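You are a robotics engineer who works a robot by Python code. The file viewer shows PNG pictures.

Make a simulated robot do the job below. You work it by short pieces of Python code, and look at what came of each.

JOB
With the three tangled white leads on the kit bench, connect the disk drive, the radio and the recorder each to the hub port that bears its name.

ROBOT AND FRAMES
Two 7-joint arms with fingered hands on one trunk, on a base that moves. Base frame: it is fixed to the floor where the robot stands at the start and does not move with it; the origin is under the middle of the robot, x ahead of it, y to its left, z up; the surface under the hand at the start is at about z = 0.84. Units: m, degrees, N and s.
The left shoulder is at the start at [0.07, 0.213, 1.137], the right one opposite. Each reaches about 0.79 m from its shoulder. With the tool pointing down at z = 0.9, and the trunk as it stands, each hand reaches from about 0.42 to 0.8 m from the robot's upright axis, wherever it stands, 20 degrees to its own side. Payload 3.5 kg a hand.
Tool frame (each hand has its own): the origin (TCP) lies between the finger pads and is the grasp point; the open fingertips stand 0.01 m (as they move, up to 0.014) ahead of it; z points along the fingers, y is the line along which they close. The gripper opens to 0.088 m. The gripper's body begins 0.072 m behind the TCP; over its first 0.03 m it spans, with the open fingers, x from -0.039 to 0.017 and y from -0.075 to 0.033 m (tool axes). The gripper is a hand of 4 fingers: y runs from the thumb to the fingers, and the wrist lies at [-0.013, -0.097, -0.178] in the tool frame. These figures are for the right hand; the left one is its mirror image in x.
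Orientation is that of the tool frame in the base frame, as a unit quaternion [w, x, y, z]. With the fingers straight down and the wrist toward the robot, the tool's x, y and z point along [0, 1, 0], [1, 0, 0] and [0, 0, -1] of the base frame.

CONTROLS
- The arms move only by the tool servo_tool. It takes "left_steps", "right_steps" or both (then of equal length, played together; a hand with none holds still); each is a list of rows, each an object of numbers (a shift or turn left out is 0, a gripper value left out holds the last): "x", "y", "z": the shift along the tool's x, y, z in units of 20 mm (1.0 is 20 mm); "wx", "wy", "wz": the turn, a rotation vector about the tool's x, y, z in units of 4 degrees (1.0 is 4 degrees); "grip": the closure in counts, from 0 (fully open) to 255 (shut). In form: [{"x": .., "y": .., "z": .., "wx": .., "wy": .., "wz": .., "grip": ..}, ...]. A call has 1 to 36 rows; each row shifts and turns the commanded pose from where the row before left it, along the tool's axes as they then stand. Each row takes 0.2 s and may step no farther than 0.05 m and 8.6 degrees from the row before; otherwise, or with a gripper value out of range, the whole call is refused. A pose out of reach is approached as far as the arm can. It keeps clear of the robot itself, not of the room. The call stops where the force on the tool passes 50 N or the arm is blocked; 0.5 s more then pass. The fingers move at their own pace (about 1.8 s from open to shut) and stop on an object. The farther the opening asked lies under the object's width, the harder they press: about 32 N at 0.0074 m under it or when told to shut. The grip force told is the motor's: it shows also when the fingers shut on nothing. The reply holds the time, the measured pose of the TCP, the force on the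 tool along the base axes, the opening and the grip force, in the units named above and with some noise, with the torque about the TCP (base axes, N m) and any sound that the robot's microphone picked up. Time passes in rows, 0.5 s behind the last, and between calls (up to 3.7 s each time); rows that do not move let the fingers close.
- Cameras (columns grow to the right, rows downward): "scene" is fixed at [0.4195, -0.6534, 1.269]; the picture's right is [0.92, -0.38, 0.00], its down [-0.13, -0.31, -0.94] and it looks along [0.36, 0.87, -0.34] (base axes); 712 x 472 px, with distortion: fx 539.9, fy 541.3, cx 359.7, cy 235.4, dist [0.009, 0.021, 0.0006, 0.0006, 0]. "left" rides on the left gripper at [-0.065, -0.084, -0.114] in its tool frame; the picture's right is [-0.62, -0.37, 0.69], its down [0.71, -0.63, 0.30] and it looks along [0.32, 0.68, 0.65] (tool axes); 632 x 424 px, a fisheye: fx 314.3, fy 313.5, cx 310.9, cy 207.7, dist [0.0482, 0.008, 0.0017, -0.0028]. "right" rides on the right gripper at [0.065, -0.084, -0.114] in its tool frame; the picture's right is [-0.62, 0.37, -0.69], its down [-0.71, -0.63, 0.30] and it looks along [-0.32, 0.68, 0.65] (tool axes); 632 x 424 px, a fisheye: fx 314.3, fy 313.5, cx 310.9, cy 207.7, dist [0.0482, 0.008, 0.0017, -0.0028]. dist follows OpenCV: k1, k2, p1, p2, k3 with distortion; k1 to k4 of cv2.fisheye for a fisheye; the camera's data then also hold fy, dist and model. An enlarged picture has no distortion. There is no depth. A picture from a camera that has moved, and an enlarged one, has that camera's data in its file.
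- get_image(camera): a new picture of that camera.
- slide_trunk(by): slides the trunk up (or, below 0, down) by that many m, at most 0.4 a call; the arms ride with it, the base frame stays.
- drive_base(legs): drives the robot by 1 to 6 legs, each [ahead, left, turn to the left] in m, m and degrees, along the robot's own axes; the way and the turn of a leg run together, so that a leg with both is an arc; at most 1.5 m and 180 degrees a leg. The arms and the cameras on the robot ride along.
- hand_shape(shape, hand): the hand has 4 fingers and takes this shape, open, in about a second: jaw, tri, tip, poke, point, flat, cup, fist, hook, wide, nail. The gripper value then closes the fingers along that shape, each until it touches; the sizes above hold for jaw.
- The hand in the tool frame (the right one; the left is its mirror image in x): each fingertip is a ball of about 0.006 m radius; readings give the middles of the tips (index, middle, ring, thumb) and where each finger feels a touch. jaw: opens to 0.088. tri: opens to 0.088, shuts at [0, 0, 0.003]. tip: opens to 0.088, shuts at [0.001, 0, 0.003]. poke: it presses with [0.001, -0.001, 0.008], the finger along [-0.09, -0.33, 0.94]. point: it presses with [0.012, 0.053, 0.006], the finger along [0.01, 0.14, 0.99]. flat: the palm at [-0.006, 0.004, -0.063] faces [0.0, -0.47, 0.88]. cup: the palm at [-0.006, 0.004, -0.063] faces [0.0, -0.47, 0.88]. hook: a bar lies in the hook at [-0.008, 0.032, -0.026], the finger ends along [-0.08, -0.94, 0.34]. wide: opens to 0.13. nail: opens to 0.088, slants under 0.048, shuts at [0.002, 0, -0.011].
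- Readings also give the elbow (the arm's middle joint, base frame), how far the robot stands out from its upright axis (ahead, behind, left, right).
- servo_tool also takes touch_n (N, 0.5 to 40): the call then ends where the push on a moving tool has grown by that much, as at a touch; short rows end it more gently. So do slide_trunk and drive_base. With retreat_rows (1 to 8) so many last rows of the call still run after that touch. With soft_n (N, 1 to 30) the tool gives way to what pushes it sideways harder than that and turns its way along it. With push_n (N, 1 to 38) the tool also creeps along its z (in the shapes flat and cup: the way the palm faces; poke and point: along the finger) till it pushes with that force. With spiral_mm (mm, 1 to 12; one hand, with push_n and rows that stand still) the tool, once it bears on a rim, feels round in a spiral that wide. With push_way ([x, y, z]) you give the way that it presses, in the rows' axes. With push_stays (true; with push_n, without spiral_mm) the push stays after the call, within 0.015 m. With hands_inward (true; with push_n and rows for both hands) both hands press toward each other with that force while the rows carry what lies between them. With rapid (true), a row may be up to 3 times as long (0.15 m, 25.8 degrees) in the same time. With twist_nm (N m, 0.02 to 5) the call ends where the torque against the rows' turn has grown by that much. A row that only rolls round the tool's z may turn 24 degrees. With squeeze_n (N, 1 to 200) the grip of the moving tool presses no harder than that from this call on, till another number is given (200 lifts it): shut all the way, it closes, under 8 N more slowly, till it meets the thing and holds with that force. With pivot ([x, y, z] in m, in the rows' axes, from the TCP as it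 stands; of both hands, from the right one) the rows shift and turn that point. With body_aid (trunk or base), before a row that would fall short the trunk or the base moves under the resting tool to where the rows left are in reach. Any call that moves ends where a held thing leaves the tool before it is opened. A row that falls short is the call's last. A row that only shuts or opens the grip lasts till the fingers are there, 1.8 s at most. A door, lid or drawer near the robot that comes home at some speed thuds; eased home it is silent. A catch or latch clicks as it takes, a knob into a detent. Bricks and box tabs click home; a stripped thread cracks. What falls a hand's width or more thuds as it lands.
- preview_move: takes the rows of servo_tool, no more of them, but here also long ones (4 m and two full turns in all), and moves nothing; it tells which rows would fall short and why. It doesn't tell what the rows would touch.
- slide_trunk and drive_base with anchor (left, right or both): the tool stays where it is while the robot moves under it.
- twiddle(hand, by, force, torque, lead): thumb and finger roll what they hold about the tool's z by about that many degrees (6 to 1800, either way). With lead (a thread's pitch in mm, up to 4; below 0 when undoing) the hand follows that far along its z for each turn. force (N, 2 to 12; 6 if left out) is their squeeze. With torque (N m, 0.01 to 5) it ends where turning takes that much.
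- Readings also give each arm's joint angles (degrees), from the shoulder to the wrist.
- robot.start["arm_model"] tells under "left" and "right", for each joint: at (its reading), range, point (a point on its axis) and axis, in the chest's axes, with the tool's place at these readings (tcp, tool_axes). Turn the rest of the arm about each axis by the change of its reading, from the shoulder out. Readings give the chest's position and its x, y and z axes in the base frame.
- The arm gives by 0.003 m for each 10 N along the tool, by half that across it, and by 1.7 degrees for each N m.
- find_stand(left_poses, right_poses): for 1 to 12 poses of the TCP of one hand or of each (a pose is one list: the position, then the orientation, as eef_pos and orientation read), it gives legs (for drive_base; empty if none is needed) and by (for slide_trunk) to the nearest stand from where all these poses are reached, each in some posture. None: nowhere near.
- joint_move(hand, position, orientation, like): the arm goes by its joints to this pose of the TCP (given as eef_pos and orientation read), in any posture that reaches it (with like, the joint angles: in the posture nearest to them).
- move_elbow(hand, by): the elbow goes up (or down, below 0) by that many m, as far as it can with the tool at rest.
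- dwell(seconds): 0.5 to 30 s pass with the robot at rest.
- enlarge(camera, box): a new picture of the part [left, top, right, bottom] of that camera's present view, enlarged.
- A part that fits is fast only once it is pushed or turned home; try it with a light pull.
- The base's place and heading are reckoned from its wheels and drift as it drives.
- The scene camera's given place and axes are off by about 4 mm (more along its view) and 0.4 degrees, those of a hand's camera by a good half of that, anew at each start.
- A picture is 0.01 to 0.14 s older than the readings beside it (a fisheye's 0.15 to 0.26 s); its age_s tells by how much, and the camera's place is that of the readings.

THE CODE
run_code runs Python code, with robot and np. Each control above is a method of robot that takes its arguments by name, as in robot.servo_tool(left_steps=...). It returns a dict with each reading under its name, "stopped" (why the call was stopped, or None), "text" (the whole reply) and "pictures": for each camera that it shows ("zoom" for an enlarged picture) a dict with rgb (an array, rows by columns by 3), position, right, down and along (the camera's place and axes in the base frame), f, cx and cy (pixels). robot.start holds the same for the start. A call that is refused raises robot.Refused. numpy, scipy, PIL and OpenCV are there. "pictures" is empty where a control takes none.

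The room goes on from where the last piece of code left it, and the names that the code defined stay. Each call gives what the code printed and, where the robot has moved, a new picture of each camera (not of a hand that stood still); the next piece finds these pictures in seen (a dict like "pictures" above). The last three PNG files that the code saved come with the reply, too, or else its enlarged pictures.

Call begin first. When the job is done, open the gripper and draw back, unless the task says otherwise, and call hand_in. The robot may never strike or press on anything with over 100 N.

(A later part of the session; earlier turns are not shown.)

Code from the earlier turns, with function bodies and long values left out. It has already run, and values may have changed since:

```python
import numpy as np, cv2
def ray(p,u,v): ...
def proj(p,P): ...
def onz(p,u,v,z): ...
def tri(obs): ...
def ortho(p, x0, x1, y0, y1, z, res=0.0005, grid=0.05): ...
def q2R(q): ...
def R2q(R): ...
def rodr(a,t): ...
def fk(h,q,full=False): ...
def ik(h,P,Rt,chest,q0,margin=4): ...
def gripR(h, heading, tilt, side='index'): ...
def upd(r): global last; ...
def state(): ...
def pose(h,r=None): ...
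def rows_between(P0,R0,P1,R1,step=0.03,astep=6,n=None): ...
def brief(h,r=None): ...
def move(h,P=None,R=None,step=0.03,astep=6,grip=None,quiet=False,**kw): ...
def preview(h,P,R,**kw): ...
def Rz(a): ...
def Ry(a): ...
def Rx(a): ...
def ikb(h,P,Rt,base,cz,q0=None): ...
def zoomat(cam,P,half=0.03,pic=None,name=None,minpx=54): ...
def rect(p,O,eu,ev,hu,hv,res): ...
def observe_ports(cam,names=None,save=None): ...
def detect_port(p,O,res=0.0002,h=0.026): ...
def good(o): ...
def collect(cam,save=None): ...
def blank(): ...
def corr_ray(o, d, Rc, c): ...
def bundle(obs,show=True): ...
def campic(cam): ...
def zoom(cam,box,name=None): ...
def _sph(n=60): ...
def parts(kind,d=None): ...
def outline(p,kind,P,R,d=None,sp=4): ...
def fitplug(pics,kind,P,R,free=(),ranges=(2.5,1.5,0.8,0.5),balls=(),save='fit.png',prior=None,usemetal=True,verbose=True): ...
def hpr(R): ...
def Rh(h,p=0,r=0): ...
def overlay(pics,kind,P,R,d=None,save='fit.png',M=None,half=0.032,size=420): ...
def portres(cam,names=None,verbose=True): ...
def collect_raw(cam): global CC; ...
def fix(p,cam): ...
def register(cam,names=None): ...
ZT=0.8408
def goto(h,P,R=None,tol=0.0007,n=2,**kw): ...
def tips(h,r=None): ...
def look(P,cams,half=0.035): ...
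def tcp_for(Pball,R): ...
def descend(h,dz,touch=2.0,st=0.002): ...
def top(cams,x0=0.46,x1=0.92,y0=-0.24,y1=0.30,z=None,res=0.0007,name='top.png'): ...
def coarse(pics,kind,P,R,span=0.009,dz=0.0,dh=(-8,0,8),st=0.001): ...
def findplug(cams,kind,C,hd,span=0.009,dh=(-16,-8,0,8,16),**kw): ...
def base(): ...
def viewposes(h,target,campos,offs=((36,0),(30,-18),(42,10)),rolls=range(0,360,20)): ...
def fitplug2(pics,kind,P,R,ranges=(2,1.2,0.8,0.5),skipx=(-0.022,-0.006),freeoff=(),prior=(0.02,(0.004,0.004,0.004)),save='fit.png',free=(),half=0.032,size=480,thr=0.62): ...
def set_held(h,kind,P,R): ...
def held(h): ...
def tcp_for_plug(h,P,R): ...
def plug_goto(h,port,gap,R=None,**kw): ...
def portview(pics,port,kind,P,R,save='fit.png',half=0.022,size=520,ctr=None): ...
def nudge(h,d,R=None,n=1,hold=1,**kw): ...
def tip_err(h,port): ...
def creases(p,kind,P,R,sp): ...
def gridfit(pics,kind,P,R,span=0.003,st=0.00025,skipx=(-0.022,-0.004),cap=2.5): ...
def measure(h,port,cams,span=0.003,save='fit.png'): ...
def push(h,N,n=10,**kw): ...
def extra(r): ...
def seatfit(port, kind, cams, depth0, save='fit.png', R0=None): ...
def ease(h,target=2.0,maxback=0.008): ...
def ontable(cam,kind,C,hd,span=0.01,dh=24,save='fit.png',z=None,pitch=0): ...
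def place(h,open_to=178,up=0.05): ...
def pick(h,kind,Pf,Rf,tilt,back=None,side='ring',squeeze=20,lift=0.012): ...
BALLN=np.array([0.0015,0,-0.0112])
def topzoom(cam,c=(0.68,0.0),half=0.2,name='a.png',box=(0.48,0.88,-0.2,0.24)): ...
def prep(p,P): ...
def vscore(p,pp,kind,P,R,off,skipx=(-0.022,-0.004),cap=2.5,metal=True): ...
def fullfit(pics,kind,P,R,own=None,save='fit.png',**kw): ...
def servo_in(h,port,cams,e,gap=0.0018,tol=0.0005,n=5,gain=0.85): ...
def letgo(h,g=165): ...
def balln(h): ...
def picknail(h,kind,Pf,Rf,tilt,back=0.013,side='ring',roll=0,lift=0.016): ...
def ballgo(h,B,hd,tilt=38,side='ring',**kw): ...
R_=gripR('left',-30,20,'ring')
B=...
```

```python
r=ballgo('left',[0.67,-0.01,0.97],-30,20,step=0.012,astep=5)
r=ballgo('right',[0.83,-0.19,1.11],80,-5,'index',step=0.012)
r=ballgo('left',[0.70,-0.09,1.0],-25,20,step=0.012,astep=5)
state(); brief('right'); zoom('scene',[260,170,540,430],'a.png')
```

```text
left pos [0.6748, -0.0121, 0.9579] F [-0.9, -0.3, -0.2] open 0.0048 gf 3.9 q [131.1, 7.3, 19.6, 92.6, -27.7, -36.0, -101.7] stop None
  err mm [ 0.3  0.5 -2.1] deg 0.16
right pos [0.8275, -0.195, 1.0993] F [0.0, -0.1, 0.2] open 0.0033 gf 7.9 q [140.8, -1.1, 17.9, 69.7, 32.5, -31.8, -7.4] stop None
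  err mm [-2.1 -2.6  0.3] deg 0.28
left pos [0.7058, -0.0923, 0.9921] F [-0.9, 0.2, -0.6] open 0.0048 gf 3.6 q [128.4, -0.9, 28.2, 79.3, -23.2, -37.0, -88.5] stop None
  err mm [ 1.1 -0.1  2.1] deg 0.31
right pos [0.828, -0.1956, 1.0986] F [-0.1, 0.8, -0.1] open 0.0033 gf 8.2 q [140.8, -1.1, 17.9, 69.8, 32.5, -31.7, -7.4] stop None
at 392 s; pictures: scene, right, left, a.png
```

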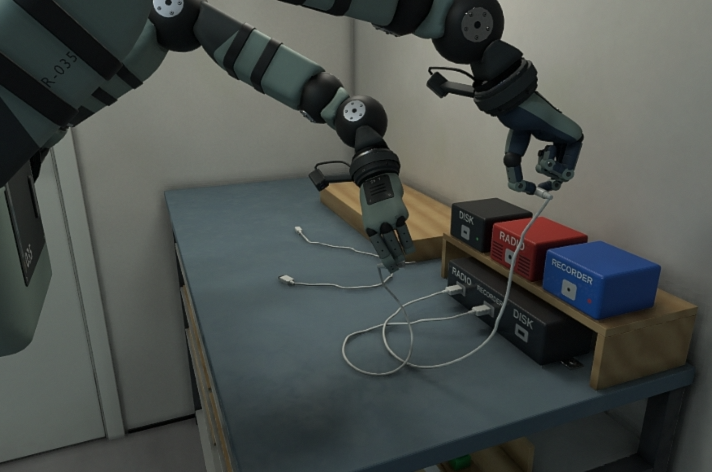

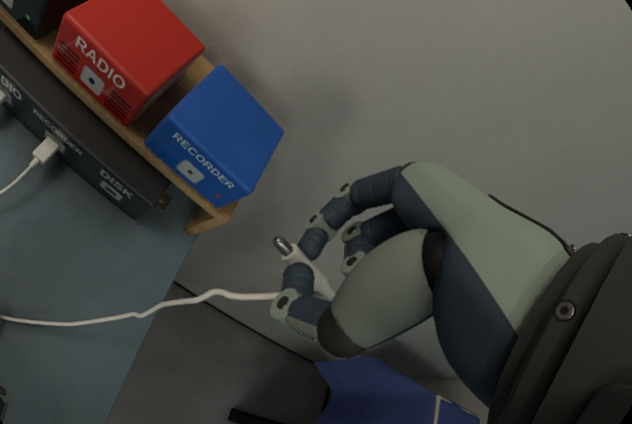

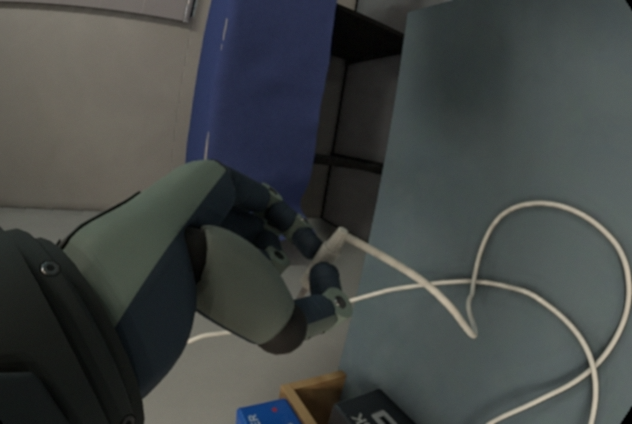

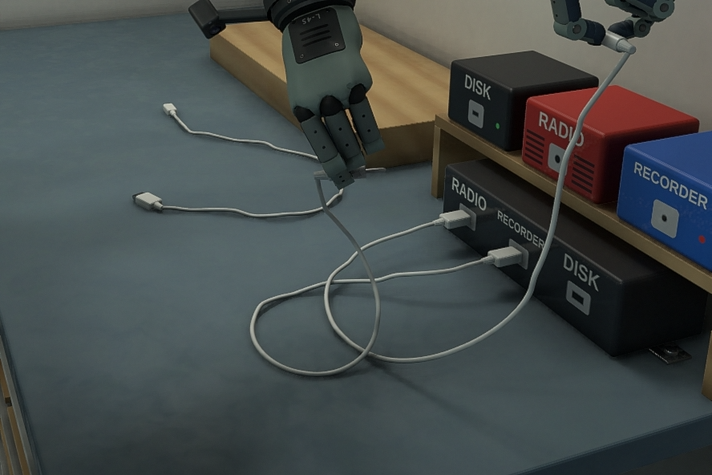

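```python
for B,hd in (([0.66,-0.21,0.99],-20),([0.58,-0.27,0.96],-25),([0.54,-0.27,0.92],-25)):
    r=ballgo('left',B,hd,20,step=0.012,astep=5)
    if r['stopped']: break
state(); brief('right')
```

```text
left pos [0.6637, -0.2132, 0.9801] F [-0.3, 0.0, -0.8] open 0.0048 gf 4.7 q [127.9, -16.1, 36.4, 74.9, -15.4, -27.2, -75.8] stop None
  err mm [-1.2 -1.4  0.1] deg 0.27
left pos [0.5839, -0.2701, 0.9493] F [-0.7, -0.1, 1.1] open 0.0048 gf 3.2 q [124.2, -19.3, 51.2, 80.7, 0.1, -19.8, -84.3] stop None
  err mm [-0.8  2.1 -0.7] deg 0.22
left pos [0.5458, -0.2731, 0.9074] F [0.2, 0.2, 0.1] open 0.0048 gf 3.8 q [118.4, -19.0, 56.3, 87.4, 7.8, -9.8, -89.0] stop None
  err mm [ 1.1 -0.9 -2.6] deg 0.14
right pos [0.8294, -0.1955, 1.0988] F [0.4, 0.2, 0.1] open 0.0033 gf 7.8 q [140.7, -1.1, 17.9, 69.7, 32.5, -31.7, -7.4] stop None
at 399 s; pictures: scene, left
```

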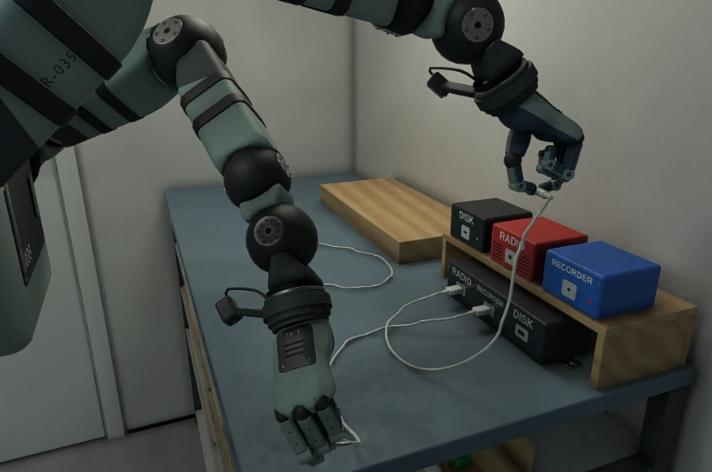

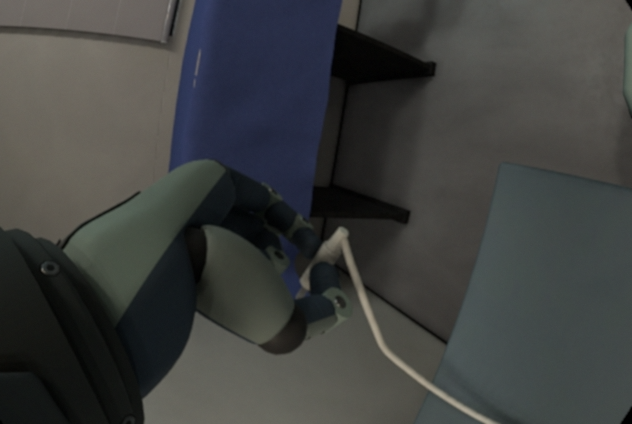

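```python
for B,hd in (([0.60,-0.255,0.885],-20),([0.66,-0.21,0.868],-10)):
    r=ballgo('left',B,hd,20,step=0.008,astep=5)
    if r['stopped']: break
state(); brief('right')
```

```text
left pos [0.6051, -0.2563, 0.8776] F [0.6, 0.0, -0.2] open 0.0048 gf 3.7 q [111.0, -17.7, 50.7, 78.5, 6.6, -11.9, -92.3] stop None
  err mm [0.2 0.5 2.6] deg 0.36
left pos [0.6651, -0.212, 0.8589] F [-0.1, 0.3, -0.6] open 0.0048 gf 3.5 q [108.2, -13.2, 46.5, 76.1, 6.6, -9.5, -90.3] stop None
  err mm [-0.1 -1.1  0.9] deg 0.29
right pos [0.8294, -0.1953, 1.0989] F [-0.1, 0.9, -0.6] open 0.0033 gf 7.7 q [140.7, -1.0, 17.9, 69.8, 32.5, -31.6, -7.3] stop None
at 404 s; pictures: scene, left
```

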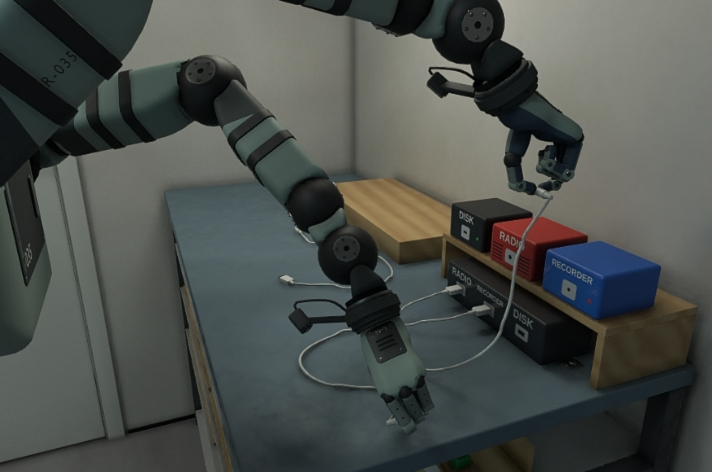

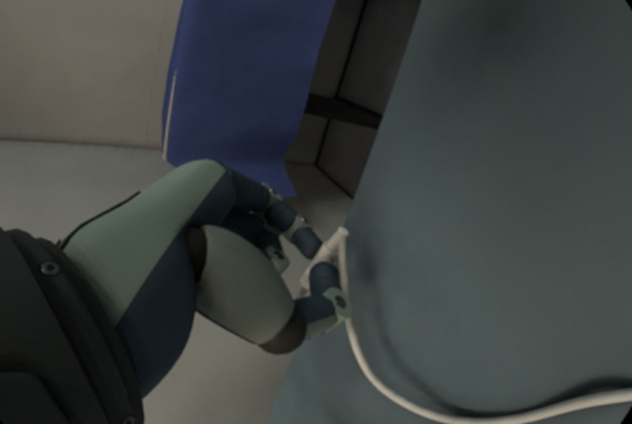

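```python
R_=gripR('left',-15,30,'ring'); print(preview('left',np.array([0.75,-0.19,0.866])-R_@balln('left'),R_))
r=ballgo('left',[0.75,-0.19,0.868],-15,30,step=0.008,astep=5)
state(); brief('right'); zoom('scene',[280,250,540,450],'a.png')
```

```text
every row is in reach
left fingertips at the last pose, as now bent (base frame): [[0.749, -0.195, 0.864], [0.742, -0.183, 0.9], [0.752, -0.183, 0.911], [0.753, -0.178, 0.866]]
left pos [0.7582, -0.1896, 0.8587] F [-0.9, 0.7, -0.3] open 0.0048 gf 3.5 q [101.1, -12.9, 38.9, 57.2, -3.0, -18.4, -101.7] stop None
  err mm [ 1.5  2.2 -0.4] deg 0.04
right pos [0.8295, -0.1951, 1.0989] F [0.0, -0.4, 0.0] open 0.0033 gf 7.7 q [140.8, -1.0, 17.9, 69.9, 32.5, -31.6, -7.3] stop None
at 407 s; pictures: scene, left, a.png
```

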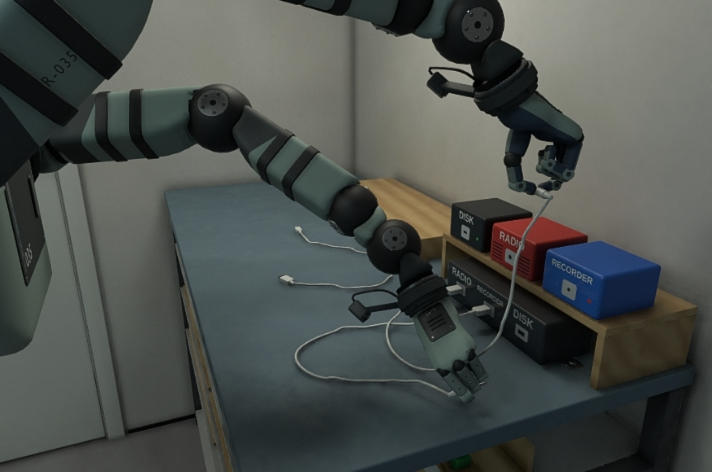

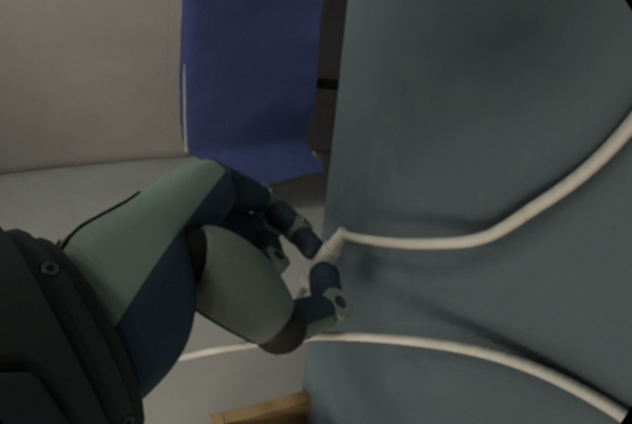

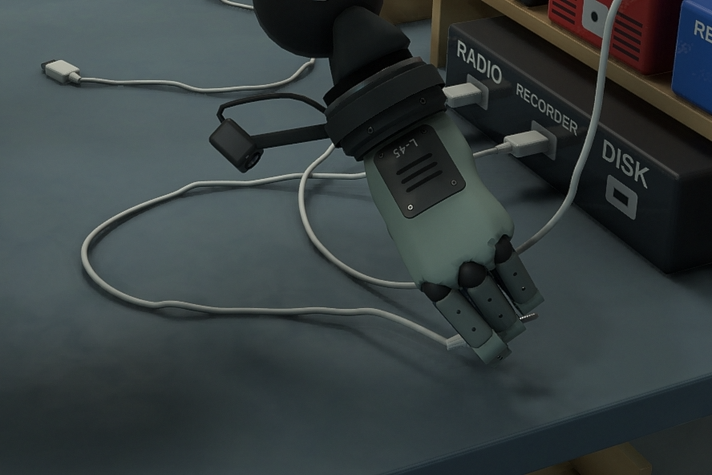

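```python
ballgo('left',[0.742,-0.172,0.858],-22,22,step=0.006)
r=descend('left',0.016,touch=1.5); print(tips('left')[[0,3]])
upd(robot.servo_tool(left_steps=[{'grip':205},{},{},{}])); brief('left'); extra(last)
upd(robot.dwell(seconds=1.0)); zoomat('scene',[0.74,-0.172,0.85],0.07,name='a.png')
upd(robot.servo_tool(left_steps=[{'grip':190},{}]))
P,R=pose('left'); move('left',P+[-0.005,0,0.05],step=0.008); upd(robot.dwell(seconds=1.5))
zoomat('scene',[0.74,-0.172,0.85],0.07,name='b.png')
```

```text
left pos [0.7476, -0.1752, 0.8476] F [0.1, 0.5, -0.6] open 0.0048 gf 3.9 q [97.8, -13.0, 37.8, 48.9, -4.8, -34.8, -102.6] stop None
  err mm [ 0.4 -1.1 -0.6] deg 0.24
left pos [0.7465, -0.1747, 0.839] F [-0.2, 0.8, 1.2] open 0.0045 gf 4.3 q [96.5, -13.3, 37.3, 48.1, -5.1, -34.5, -102.9] stop stopped in row 8 (left hand): the force on the tool changed by as much as was asked; the commanded pose now lies on the row's line, as far along as the tool got
[[ 0.7378 -0.1786  0.8471]
 [ 0.7439 -0.1635  0.8492]]
left pos [0.7465, -0.1748, 0.8386] F [-0.3, 0.1, -0.1] open 0.0181 gf 0.1 q [96.5, -13.3, 37.3, 48.1, -5.2, -34.5, -103.0] stop None
left pos [0.7432, -0.1733, 0.8881] F [0.0, 0.3, -0.3] open 0.022 gf 0.1 q [104.9, -11.2, 39.0, 55.7, -4.9, -34.3, -99.7] stop None
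  err mm [ 1.7  1.4 -0.5] deg 0.0
at 417 s; pictures: scene, left, a.png, b.png
```

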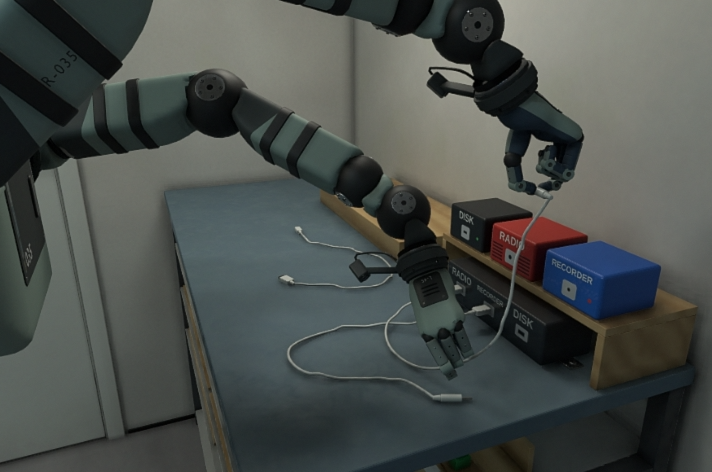

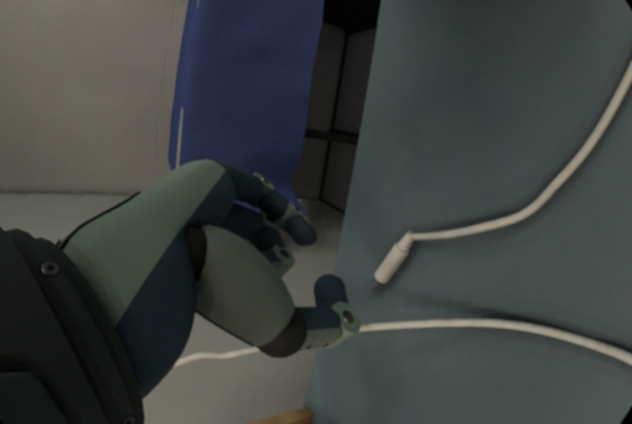

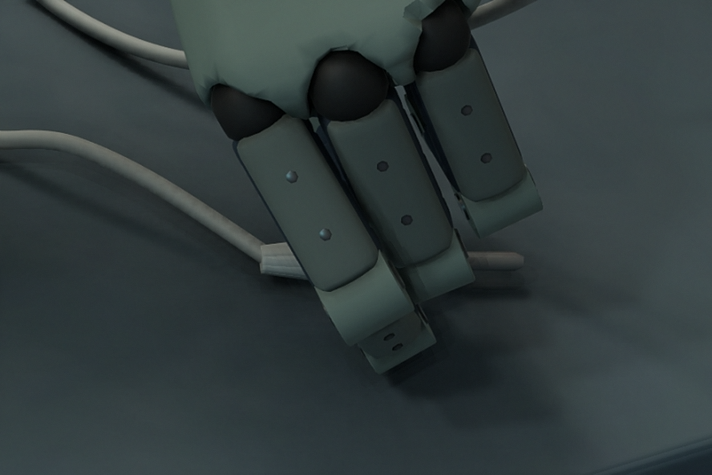

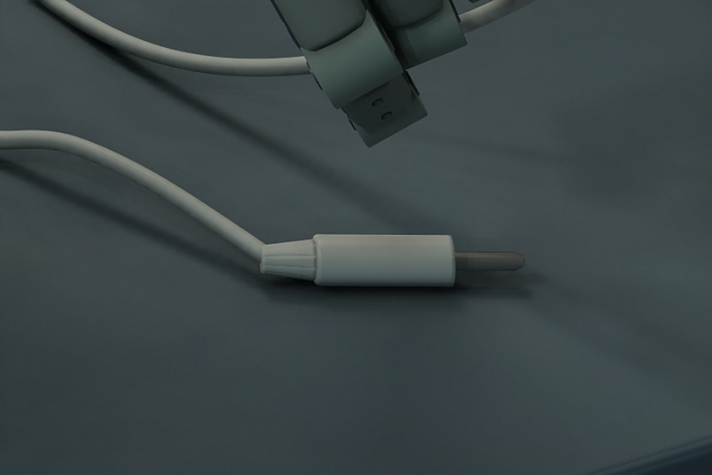

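```python
move('left',[0.68,-0.10,0.96],gripR('left',-10,22,'ring'))
move('left',[0.64,0.15,1.02],gripR('left',30,15,'ring'))
move('left',[0.66,0.40,1.08],gripR('left',70,5,'ring'))
R_=gripR('right',110,-5,'index'); print(preview('right',np.array([0.69,0.115,0.85])-R_@BALLN,R_))
for B,hd in (([0.79,-0.08,1.03],85),([0.75,0.03,0.95],100),([0.705,0.10,0.89],110)):
    r=ballgo('right',B,hd,-5,'index',step=0.012,astep=4)
    if r['stopped']: break
state(); zoom('scene',[280,220,540,420],'a.png')
```

```text
left pos [0.6785, -0.0998, 0.9588] F [-0.6, -0.3, 0.0] open 0.022 gf 0.0 q [127.2, 5.6, 42.2, 96.4, 0.9, -14.6, -91.1] stop None
  err mm [-1.5  0.2 -1.2] deg 0.52
left pos [0.6404, 0.151, 1.0185] F [-0.4, 0.4, 0.2] open 0.022 gf 0.1 q [158.3, 38.5, 22.8, 125.7, 17.1, -8.7, -74.9] stop None
  err mm [ 0.4  1.  -1.5] deg 0.48
left pos [0.6621, 0.3981, 1.0825] F [0.6, 0.0, -0.6] open 0.022 gf 0.0 q [165.8, 64.8, 29.4, 95.8, 60.9, -20.5, -82.7] stop None
  err mm [ 2.1 -1.9  2.5] deg 0.38
every row is in reach
right fingertips at the last pose, as now bent (base frame): [[0.695, 0.122, 0.85], [0.69, 0.11, 0.89], [0.694, 0.097, 0.897], [0.68, 0.115, 0.851]]
right pos [0.7902, -0.0824, 1.0192] F [0.0, -0.2, 0.2] open 0.0033 gf 7.9 q [138.0, -9.4, 27.0, 81.0, 33.8, -19.5, 4.3] stop None
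  err mm [0.4 0.1 0.2] deg 0.4
right pos [0.7485, 0.028, 0.9396] F [-0.8, -0.9, -0.2] open 0.0033 gf 8.5 q [129.3, -15.8, 37.0, 82.7, 34.2, -7.4, 0.8] stop None
  err mm [-1.9  0.4  0.6] deg 0.44
right pos [0.7062, 0.0988, 0.8788] F [0.0, -0.4, -0.6] open 0.0033 gf 8.1 q [115.5, -18.0, 49.7, 79.3, 43.9, 5.6, -9.5] stop None
  err mm [ 0.4  1.1 -0.2] deg 0.56
at 433 s; pictures: scene, right, left, a.png
```

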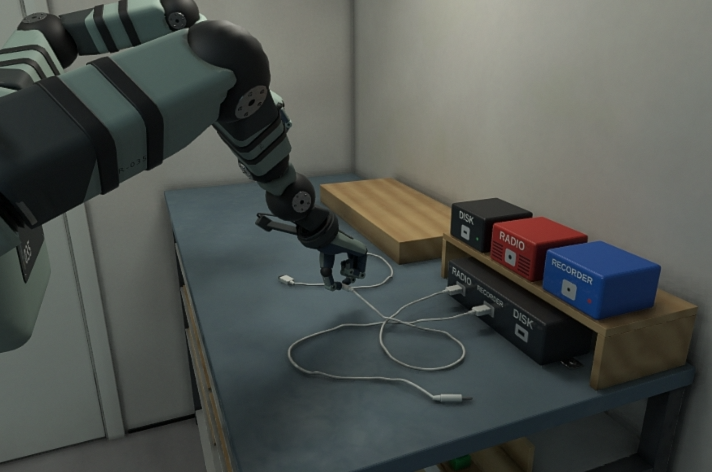

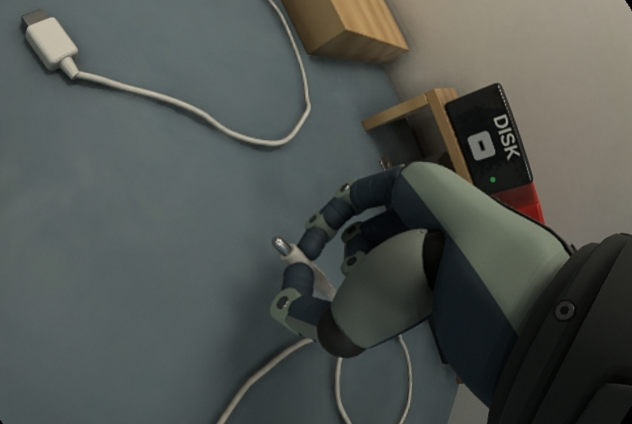

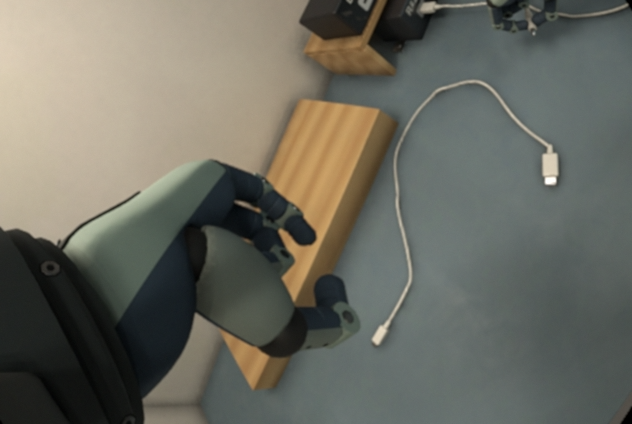

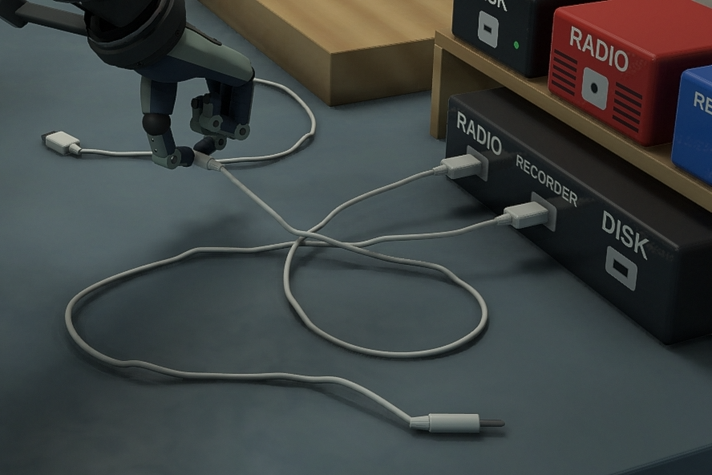

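```python
for hd in (105,90):
    R_=gripR('left',hd,38,'ring'); print(ikb('left',np.array([0.70,0.11,0.848])-R_@balln('left'),R_,base(),1.137,np.array(last['left_joint angles'])))
R_=gripR('right',98,-5,'index'); print(preview('right',np.array([0.695,0.11,0.848])-R_@BALLN,R_))
ballgo('right',[0.695,0.11,0.858],98,-5,'index',step=0.006)
r=descend('right',0.016,touch=1.5); print(tips('right')[[0,3]])
upd(robot.servo_tool(right_steps=[{'grip':205},{},{},{}])); brief('right'); extra(last)
upd(robot.dwell(seconds=1.0)); upd(robot.servo_tool(right_steps=[{'grip':190},{}]))
P,R=pose('right'); move('right',P+[0,0,0.06],step=0.008); 
move('right',[0.68,-0.05,1.02],gripR('right',110,0,'index')); move('right',[0.68,-0.26,1.06],gripR('right',-65,5,'ring')); upd(robot.dwell(seconds=0.5))
```

```text
(array([104.1307, -16.5352,  37.5085,  75.5268,  80.    ,   2.8898,
         0.9193]), np.float64(9.93304092485895e-06), np.float64(0.0212451363405592))
(array([107.1767, -10.5081,  40.2357,  89.2393,  75.416 ,  16.6475,
        -2.8883]), np.float64(1.0880202186630334e-05), np.float64(0.023932148133578284))
every row is in reach
right fingertips at the last pose, as now bent (base frame): [[0.701, 0.114, 0.847], [0.694, 0.103, 0.887], [0.695, 0.09, 0.894], [0.685, 0.111, 0.848]]
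right pos [0.6959, 0.1073, 0.8463] F [0.5, -0.1, 0.1] open 0.0033 gf 7.7 q [104.5, -21.8, 58.0, 69.1, 60.4, 11.8, -6.1] stop None
  err mm [ 0.6 -0.3 -0.7] deg 0.53
right pos [0.6969, 0.1073, 0.8371] F [0.8, -1.5, 0.3] open 0.0037 gf 7.8 q [100.9, -21.2, 59.9, 67.1, 61.5, 15.0, -8.9] stop stopped in row 8 (right hand): the force on the tool changed by as much as was asked; the commanded pose now lies on the row's line, as far along as the tool got
[[0.7028 0.114  0.8467]
 [0.6861 0.1112 0.849 ]]
right pos [0.6967, 0.1073, 0.8371] F [-0.8, -0.7, -0.1] open 0.0184 gf 0.0 q [100.9, -21.2, 59.9, 67.1, 61.5, 15.0, -8.9] stop None
right pos [0.6952, 0.1079, 0.8975] F [0.5, 0.0, 0.1] open 0.0218 gf 0.1 q [108.7, -19.5, 65.0, 70.3, 65.9, 10.2, -8.4] stop None
  err mm [-1.5  0.7  0.4] deg 0.0
right pos [0.6789, -0.0507, 1.0186] F [0.3, 0.6, -0.2] open 0.0218 gf 0.0 q [124.8, 23.1, 72.3, 109.1, 61.1, 5.6, -22.3] stop None
  err mm [-1.1 -0.7 -1.4] deg 0.42
right pos [0.6812, -0.2612, 1.0609] F [-0.2, 0.0, -0.2] open 0.0218 gf 0.0 q [135.1, 56.1, 66.6, 110.6, 64.7, -5.9, -59.1] stop None
  err mm [ 1.2 -1.2  0.9] deg 0.36
at 446 s; pictures: scene, right
```

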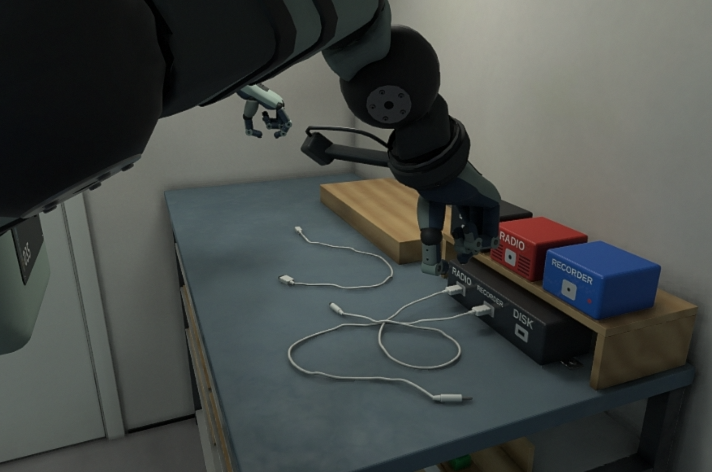

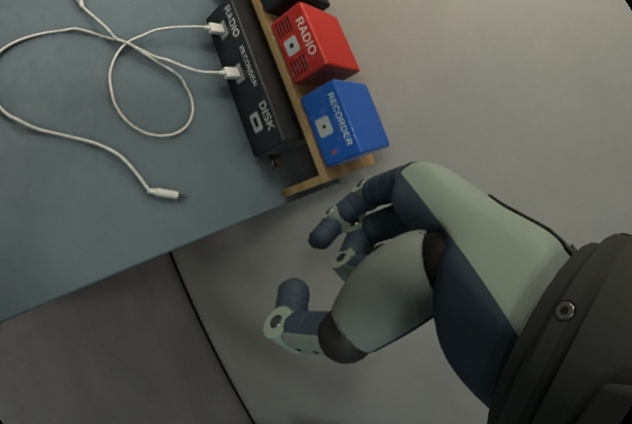

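```python
print(last['right_elbow'])
r=upd(robot.move_elbow(hand='right',by=0.08)); print(last['right_elbow']); extra(r)
Cb=onz(campic('scene'),337,309,ZT+0.005); print(Cb)
Rg=gripR('left',95,44,'ring'); print(preview('left',Cb+[0,-0.007,0.003]-Rg@balln('left'),Rg))
upd(robot.servo_tool(left_steps=[{'grip':195},{}]))
goto('left',Cb+[0,0,0.055]-Rg@balln('left'),Rg); state()
Pf,Rf=ontable('left','B',Cb,98,span=0.014)
```

```text
[0.3817, -0.4626, 1.2605]
[0.3542, -0.4218, 1.3302]
[0.6951 0.1043 0.8458]
every row is in reach
left fingertips at the last pose, as now bent (base frame): [[0.712, 0.099, 0.847], [0.693, 0.085, 0.875], [0.69, 0.088, 0.89], [0.677, 0.095, 0.849]]
left pos [0.6937, 0.1124, 0.8936] F [0.9, 0.5, 0.4] open 0.0219 gf 0.1 q [117.7, -19.2, 36.2, 90.7, 76.1, 0.9, 0.1] stop None
  err mm [-0.6 -0.7 -0.2] deg 0.26
centre [0.6951 0.1073 0.8456] heading 99.0 score 0.96
at 453 s; pictures: scene, left, fit.png
```

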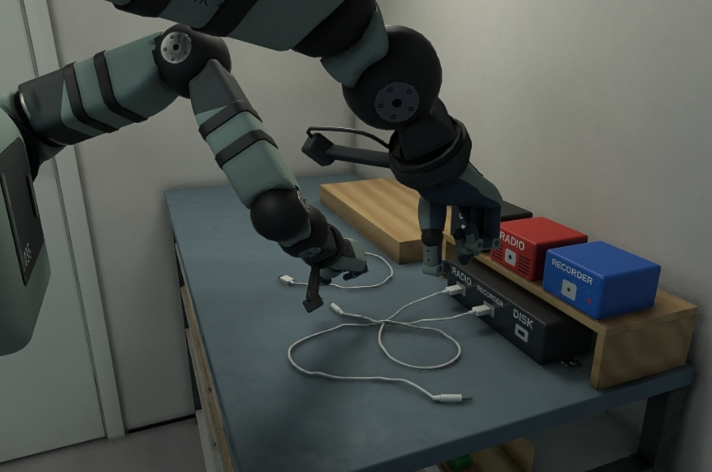

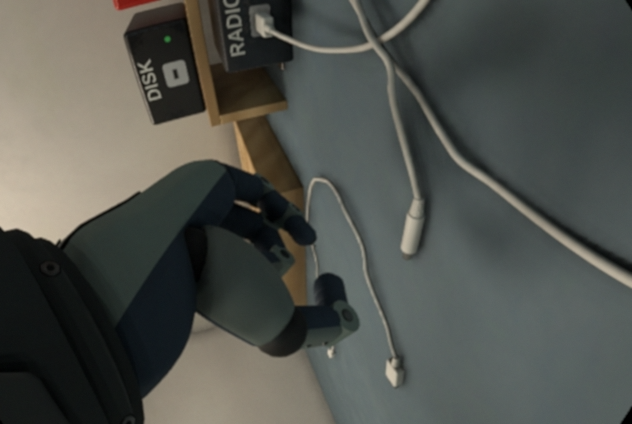

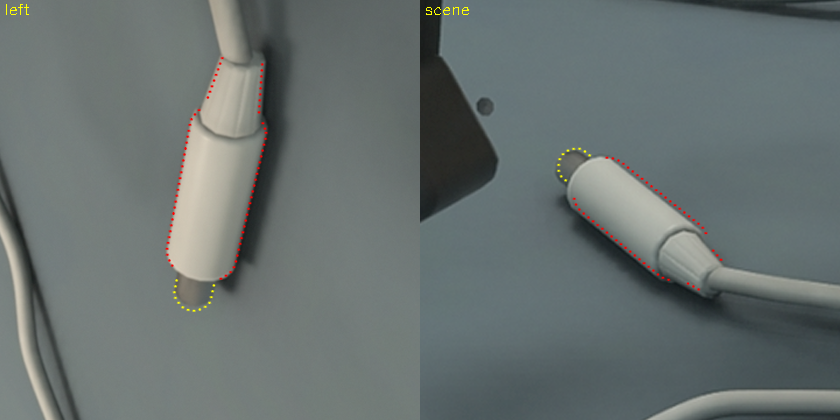

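```python
picknail('left','B',Pf,Rf,43,back=0.019)
```

```text
left pos [0.6953, 0.1105, 0.8539] F [-0.8, -0.6, 0.3] open 0.0219 gf 0.2 q [110.0, -21.9, 32.4, 82.6, 76.0, -0.3, 2.0] stop None
  err mm [0.6 0.5 1.3] deg 0.15
left pos [0.6946, 0.1091, 0.8395] F [0.3, -0.7, 0.1] open 0.0219 gf 0.0 q [107.7, -22.6, 31.2, 80.9, 75.6, 0.2, 2.3] stop stopped in row 8 (left hand): the force on the tool changed by as much as was asked; the commanded pose now lies on the row's line, as far along as the tool got
 touch None  tips z [0.8454 0.8471]
left pos [0.6959, 0.1085, 0.8412] F [1.0, 0.1, 2.7] open 0.0058 gf 4.9 q [107.8, -22.7, 31.2, 80.8, 75.6, 0.2, 2.4] stop None
[[-0.0055, 0.0037, -0.0063], None, None, [-0.0036, -0.0064, -0.0097]] [0.8466 0.8484]
left pos [0.6949, 0.1089, 0.8551] F [0.2, 0.5, -0.2] open 0.0041 gf 3.0 q [110.6, -22.0, 32.6, 83.0, 76.0, -0.7, 2.1] stop None
  err mm [-1.   0.4 -2.1] deg 0.0
left pos [0.6948, 0.1088, 0.8549] F [-0.2, -0.3, -0.4] open 0.0041 gf 3.3 q [110.5, -22.0, 32.6, 83.0, 76.0, -0.7, 2.1] stop None
[[-0.003, 0.0039, -0.0082], None, None, [-0.0021, -0.0059, -0.0081]]
at 462 s; pictures: scene, left, fit.png
```

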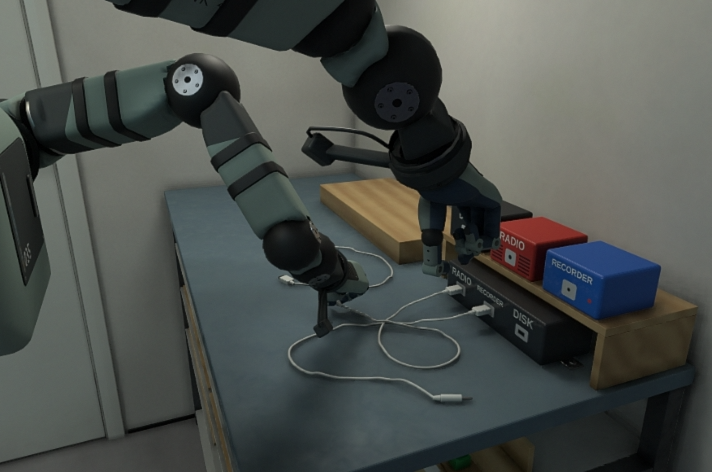

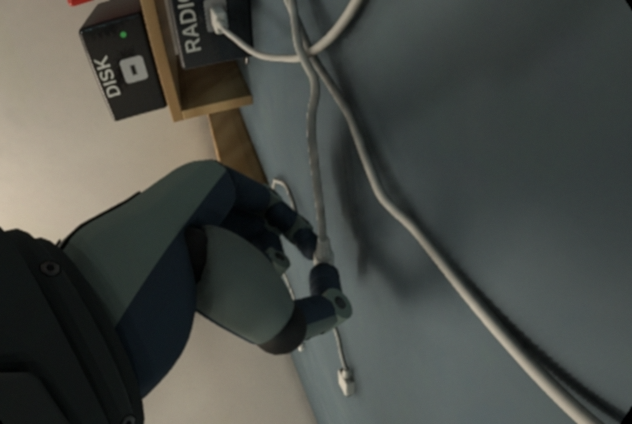

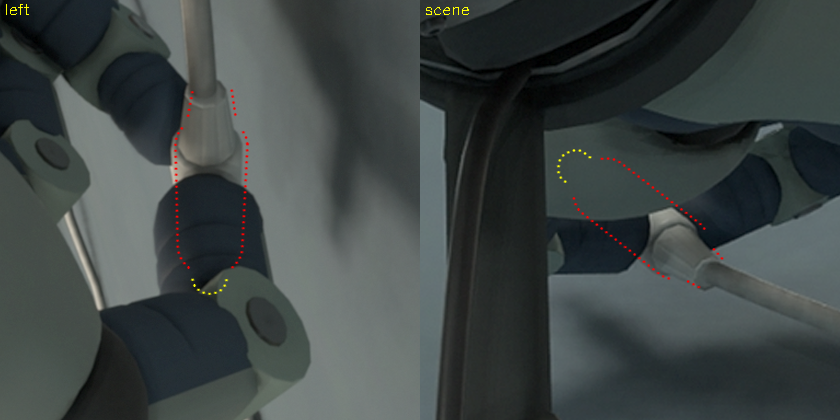

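```python
upd(robot.servo_tool(left_steps=[{'grip':255},{},{}],squeeze_n=10))
for B,hd in (([0.71,0.09,0.93],85),([0.73,0.01,1.0],45),([0.74,-0.07,1.02],10)):
    r=ballgo('left',B,hd,43,step=0.012,astep=4)
    if r['stopped']: break
state(); zoom('scene',[280,190,540,420],'a.png')
```

```text
left pos [0.711, 0.0982, 0.9241] F [0.7, -0.3, -0.9] open 0.0032 gf 4.3 q [124.8, -17.0, 37.4, 95.9, 69.7, 4.9, -6.9] stop None
  err mm [ 0.2 -0.5  1.3] deg 0.66
left pos [0.7365, 0.0175, 0.9916] F [-0.2, 0.2, -0.7] open 0.0032 gf 4.7 q [136.8, -3.9, 43.9, 107.0, 44.8, 20.1, -43.2] stop None
  err mm [ 0.3  1.3 -1.2] deg 0.24
left pos [0.7493, -0.0676, 1.0146] F [-0.8, -0.2, -0.5] open 0.0032 gf 4.8 q [135.1, 3.6, 41.6, 101.5, 11.9, 12.0, -83.5] stop None
  err mm [0.7 0.9 1.8] deg 0.22
at 469 s; pictures: scene, left, a.png
```

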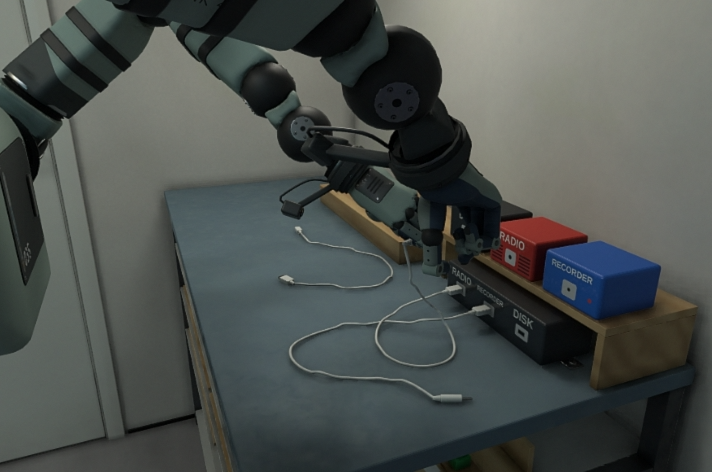

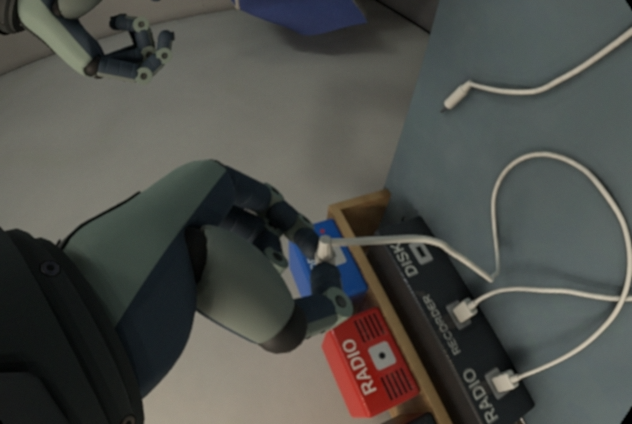

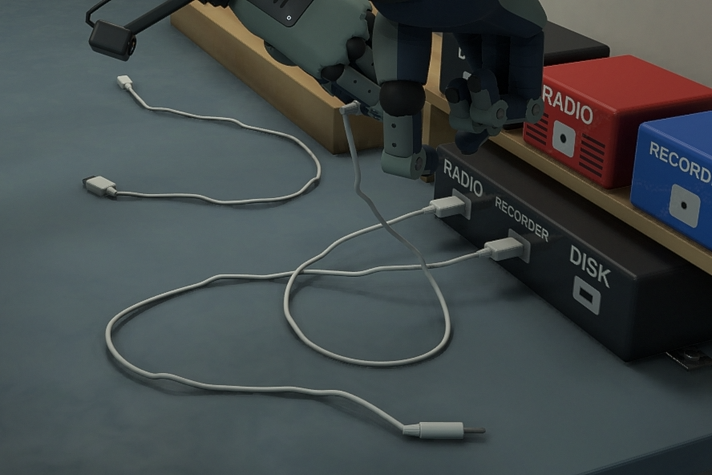

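```python
r=ballgo('left',[0.80,-0.05,1.0],0,43,step=0.012,astep=4)
r=ballgo('left',[0.862,-0.031,0.958],0,43,step=0.01,astep=4)
vs=viewposes('right',[0.905,-0.031,0.953],[0.83,-0.125,1.19],offs=((36,0),),rolls=range(240,360,15))
for i,v in enumerate(vs): print(i,v[0],np.round(v[2]),v[3:6],v[6])
```

```text
left pos [0.8071, -0.051, 0.9934] F [-0.4, -0.4, -0.4] open 0.0031 gf 4.3 q [124.8, 7.5, 36.4, 86.1, -1.9, -1.7, -100.9] stop None
  err mm [-1.6 -1.   0.6] deg 0.48
left pos [0.8716, -0.03, 0.9504] F [-0.1, 0.0, 0.0] open 0.0038 gf 4.6 q [112.0, 4.3, 33.2, 64.6, -6.5, -11.2, -103.8] stop None
  err mm [ 0.9  1.  -0.4] deg 0.14
0 [ 0.8697 -0.1627  1.0441] [119.   7.  36.  44.  40. -39.  -2.] (36, 0, 240) [ 0.7946 -0.2009  1.2285]
1 [ 0.8475 -0.1584  1.0388] [121.   8.  41.  50.  49. -36.   9.] (36, 0, 255) [ 0.7812 -0.1938  1.2271]
2 [ 0.8266 -0.1487  1.036 ] [122.   9.  45.  54.  57. -35.  22.] (36, 0, 270) [ 0.7697 -0.1837  1.2274]
3 [ 0.8083 -0.1343  1.036 ] [122.   8.  48.  55.  63. -37.  35.] (36, 0, 285) [ 0.7609 -0.1714  1.2295]
4 [ 0.7941 -0.1162  1.0386] [122.   6.  50.  54.  68. -41.  48.] (36, 0, 300) [ 0.7555 -0.1576  1.2333]
5 [ 0.7847 -0.0956  1.0438] [121.   3.  52.  50.  73. -46.  60.] (36, 0, 315) [ 0.7538 -0.1433  1.2384]
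6 [ 0.7809 -0.0739  1.0512] [121.  -3.  49.  43.  75. -55.  72.] (36, 0, 330) [ 0.7559 -0.1295  1.2446]
7 [ 0.7829 -0.0527  1.0603] [121.  -8.  41.  38.  68. -68.  90.] (36, 0, 345) [ 0.7617 -0.1171  1.2513]
at 473 s; pictures: scene, left
```

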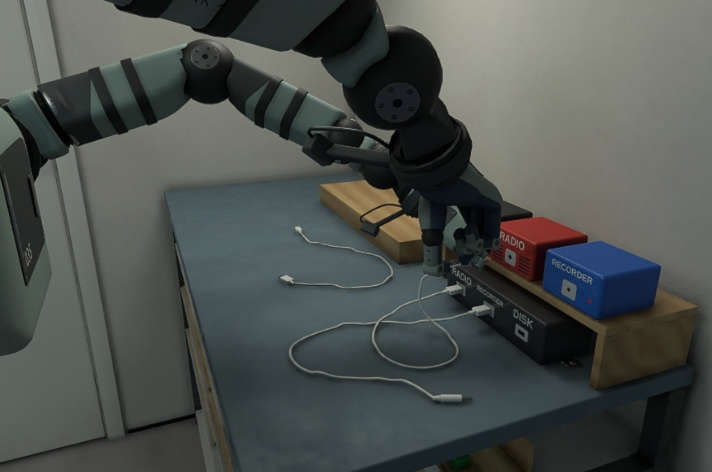

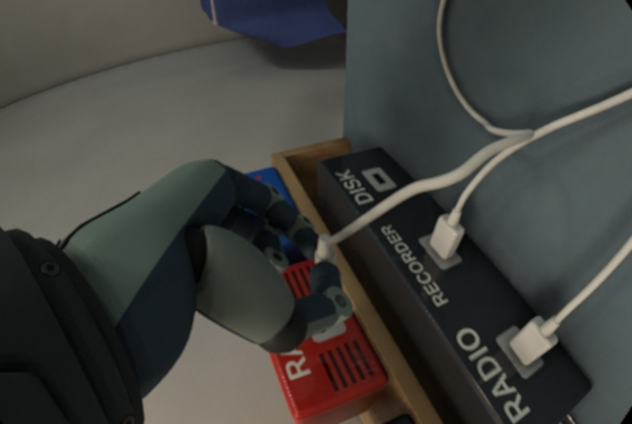

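```python
vs=viewposes('right',[0.905,-0.031,0.953],[0.83,-0.135,1.225],offs=((36,0),),rolls=(270,280))
for i,v in enumerate(vs): print(i,v[0],np.round(v[2]),v[3:6],v[6])
v=vs[0]; print(preview('right',v[0],v[1]))
move('right',v[0],v[1]); upd(robot.dwell(seconds=1)); register('right')
Ph,Rhd=held('left'); print(Ph,hpr(Rhd))
pics=look(Ph,['right','scene','left'],half=0.04)
overlay(pics,'B',Ph,Rhd,half=0.04,size=500,save='a.png')
```

```text
0 [ 0.8265 -0.1632  1.0718] [125.   6.  37.  48.  55. -46.  17.] (36, 0, 270) [ 0.774  -0.1964  1.2648]
1 [ 0.8134 -0.1549  1.0714] [126.   5.  39.  49.  60. -47.  25.] (36, 0, 280) [ 0.7673 -0.1888  1.2658]
every row is in reach
right fingertips at the last pose, as now bent (base frame): [[0.839, -0.176, 1.073], [0.82, -0.184, 1.104], [0.808, -0.193, 1.107], [0.817, -0.154, 1.089]]
right pos [0.8274, -0.1611, 1.0717] F [-0.2, -0.6, 0.9] open 0.0218 gf 0.0 q [126.5, 6.8, 39.4, 51.1, 56.5, -43.3, 17.2] stop None
  err mm [ 0.9  2.1 -0.1] deg 0.59
right no ports seen
[ 0.8831 -0.0282  0.9542] [0.0311 0.0699 0.2437]
at 478 s; pictures: scene, right, a.png
```

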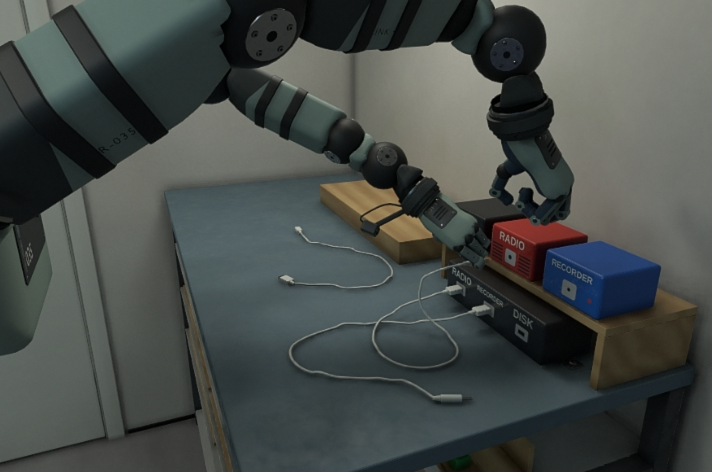

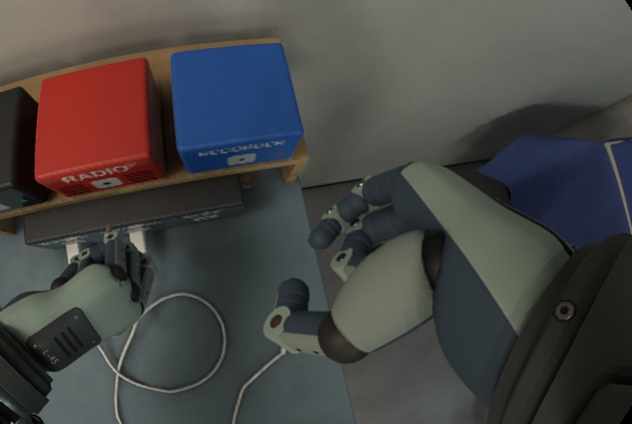

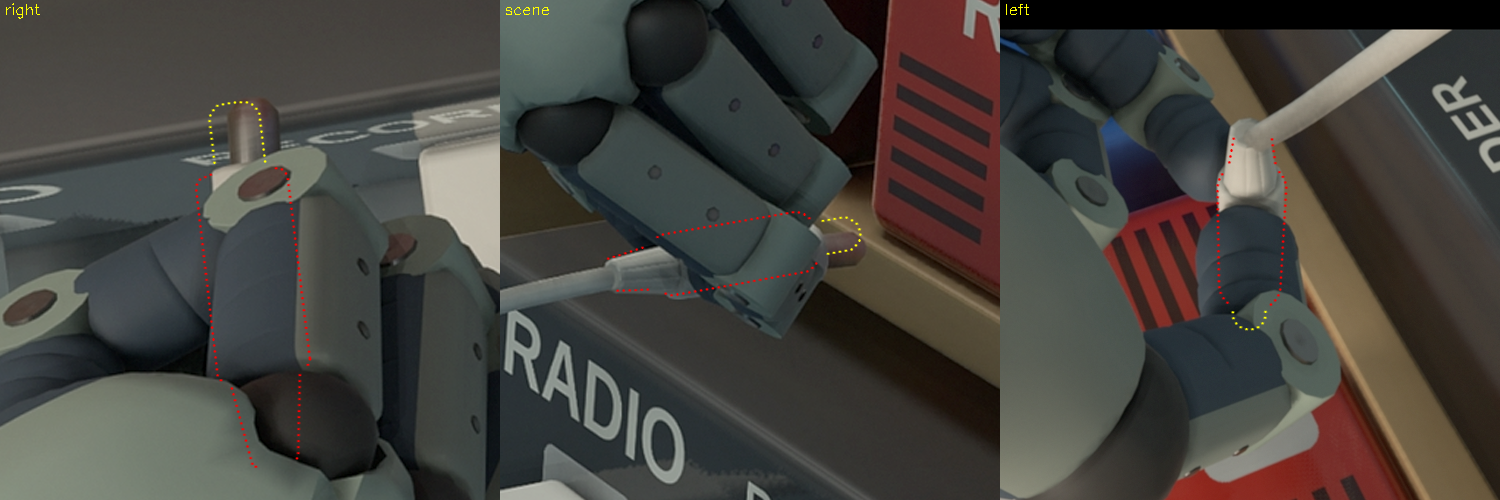

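```python
o=observe_ports('right',['RADIO','REC','hDISK'],save='a.png')
```

```text
right RADIO [ 0.9295 -0.0311  0.9517] [ 25.4  22.6 553.2   1.2]
right REC [ 0.9293 -0.1557  0.9517] [ 25.4  22.6 556.2   1.1]
right hDISK [ 0.8974 -0.1113  0.8692] [ 28.2  18.4 489.9   2.1]
at 478 s; pictures: a.png
```

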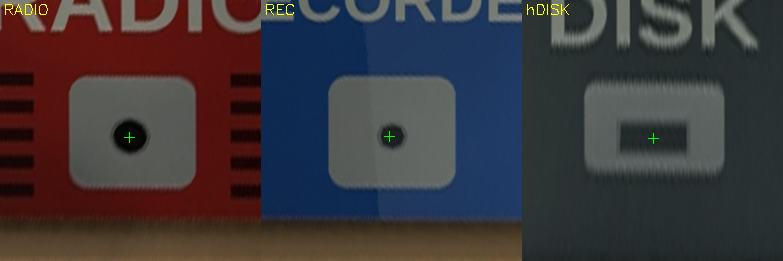

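```python
def good(o):
    w,hh,a,off=o['sz']
    if o['k'][0]=='h': return 25.5<w<29 and 16<hh<19.5 and off<2.5
    return 23<w<26.5 and 20.5<hh<23.5 and off<2.0
register('right',['RADIO','REC','hDISK'])
pics=look(Ph,['right','scene','left'],half=0.04)
Ph,Rhd=fullfit(pics,'B',Ph+[0,-0.002,-0.0005],Rhd,own='left',skipx=(-0.024,-0.002))
```

```text
reg right ['RADIO', 'REC', 'hDISK'] [ 1.23 -0.23 -0.85] [-0.01 -0.15  0.06] max res 0.27
P [ 0.8839 -0.029   0.9523] hpr [ 0.  -2.9  0.1] score 0.53
at 478 s; pictures: fit.png
```

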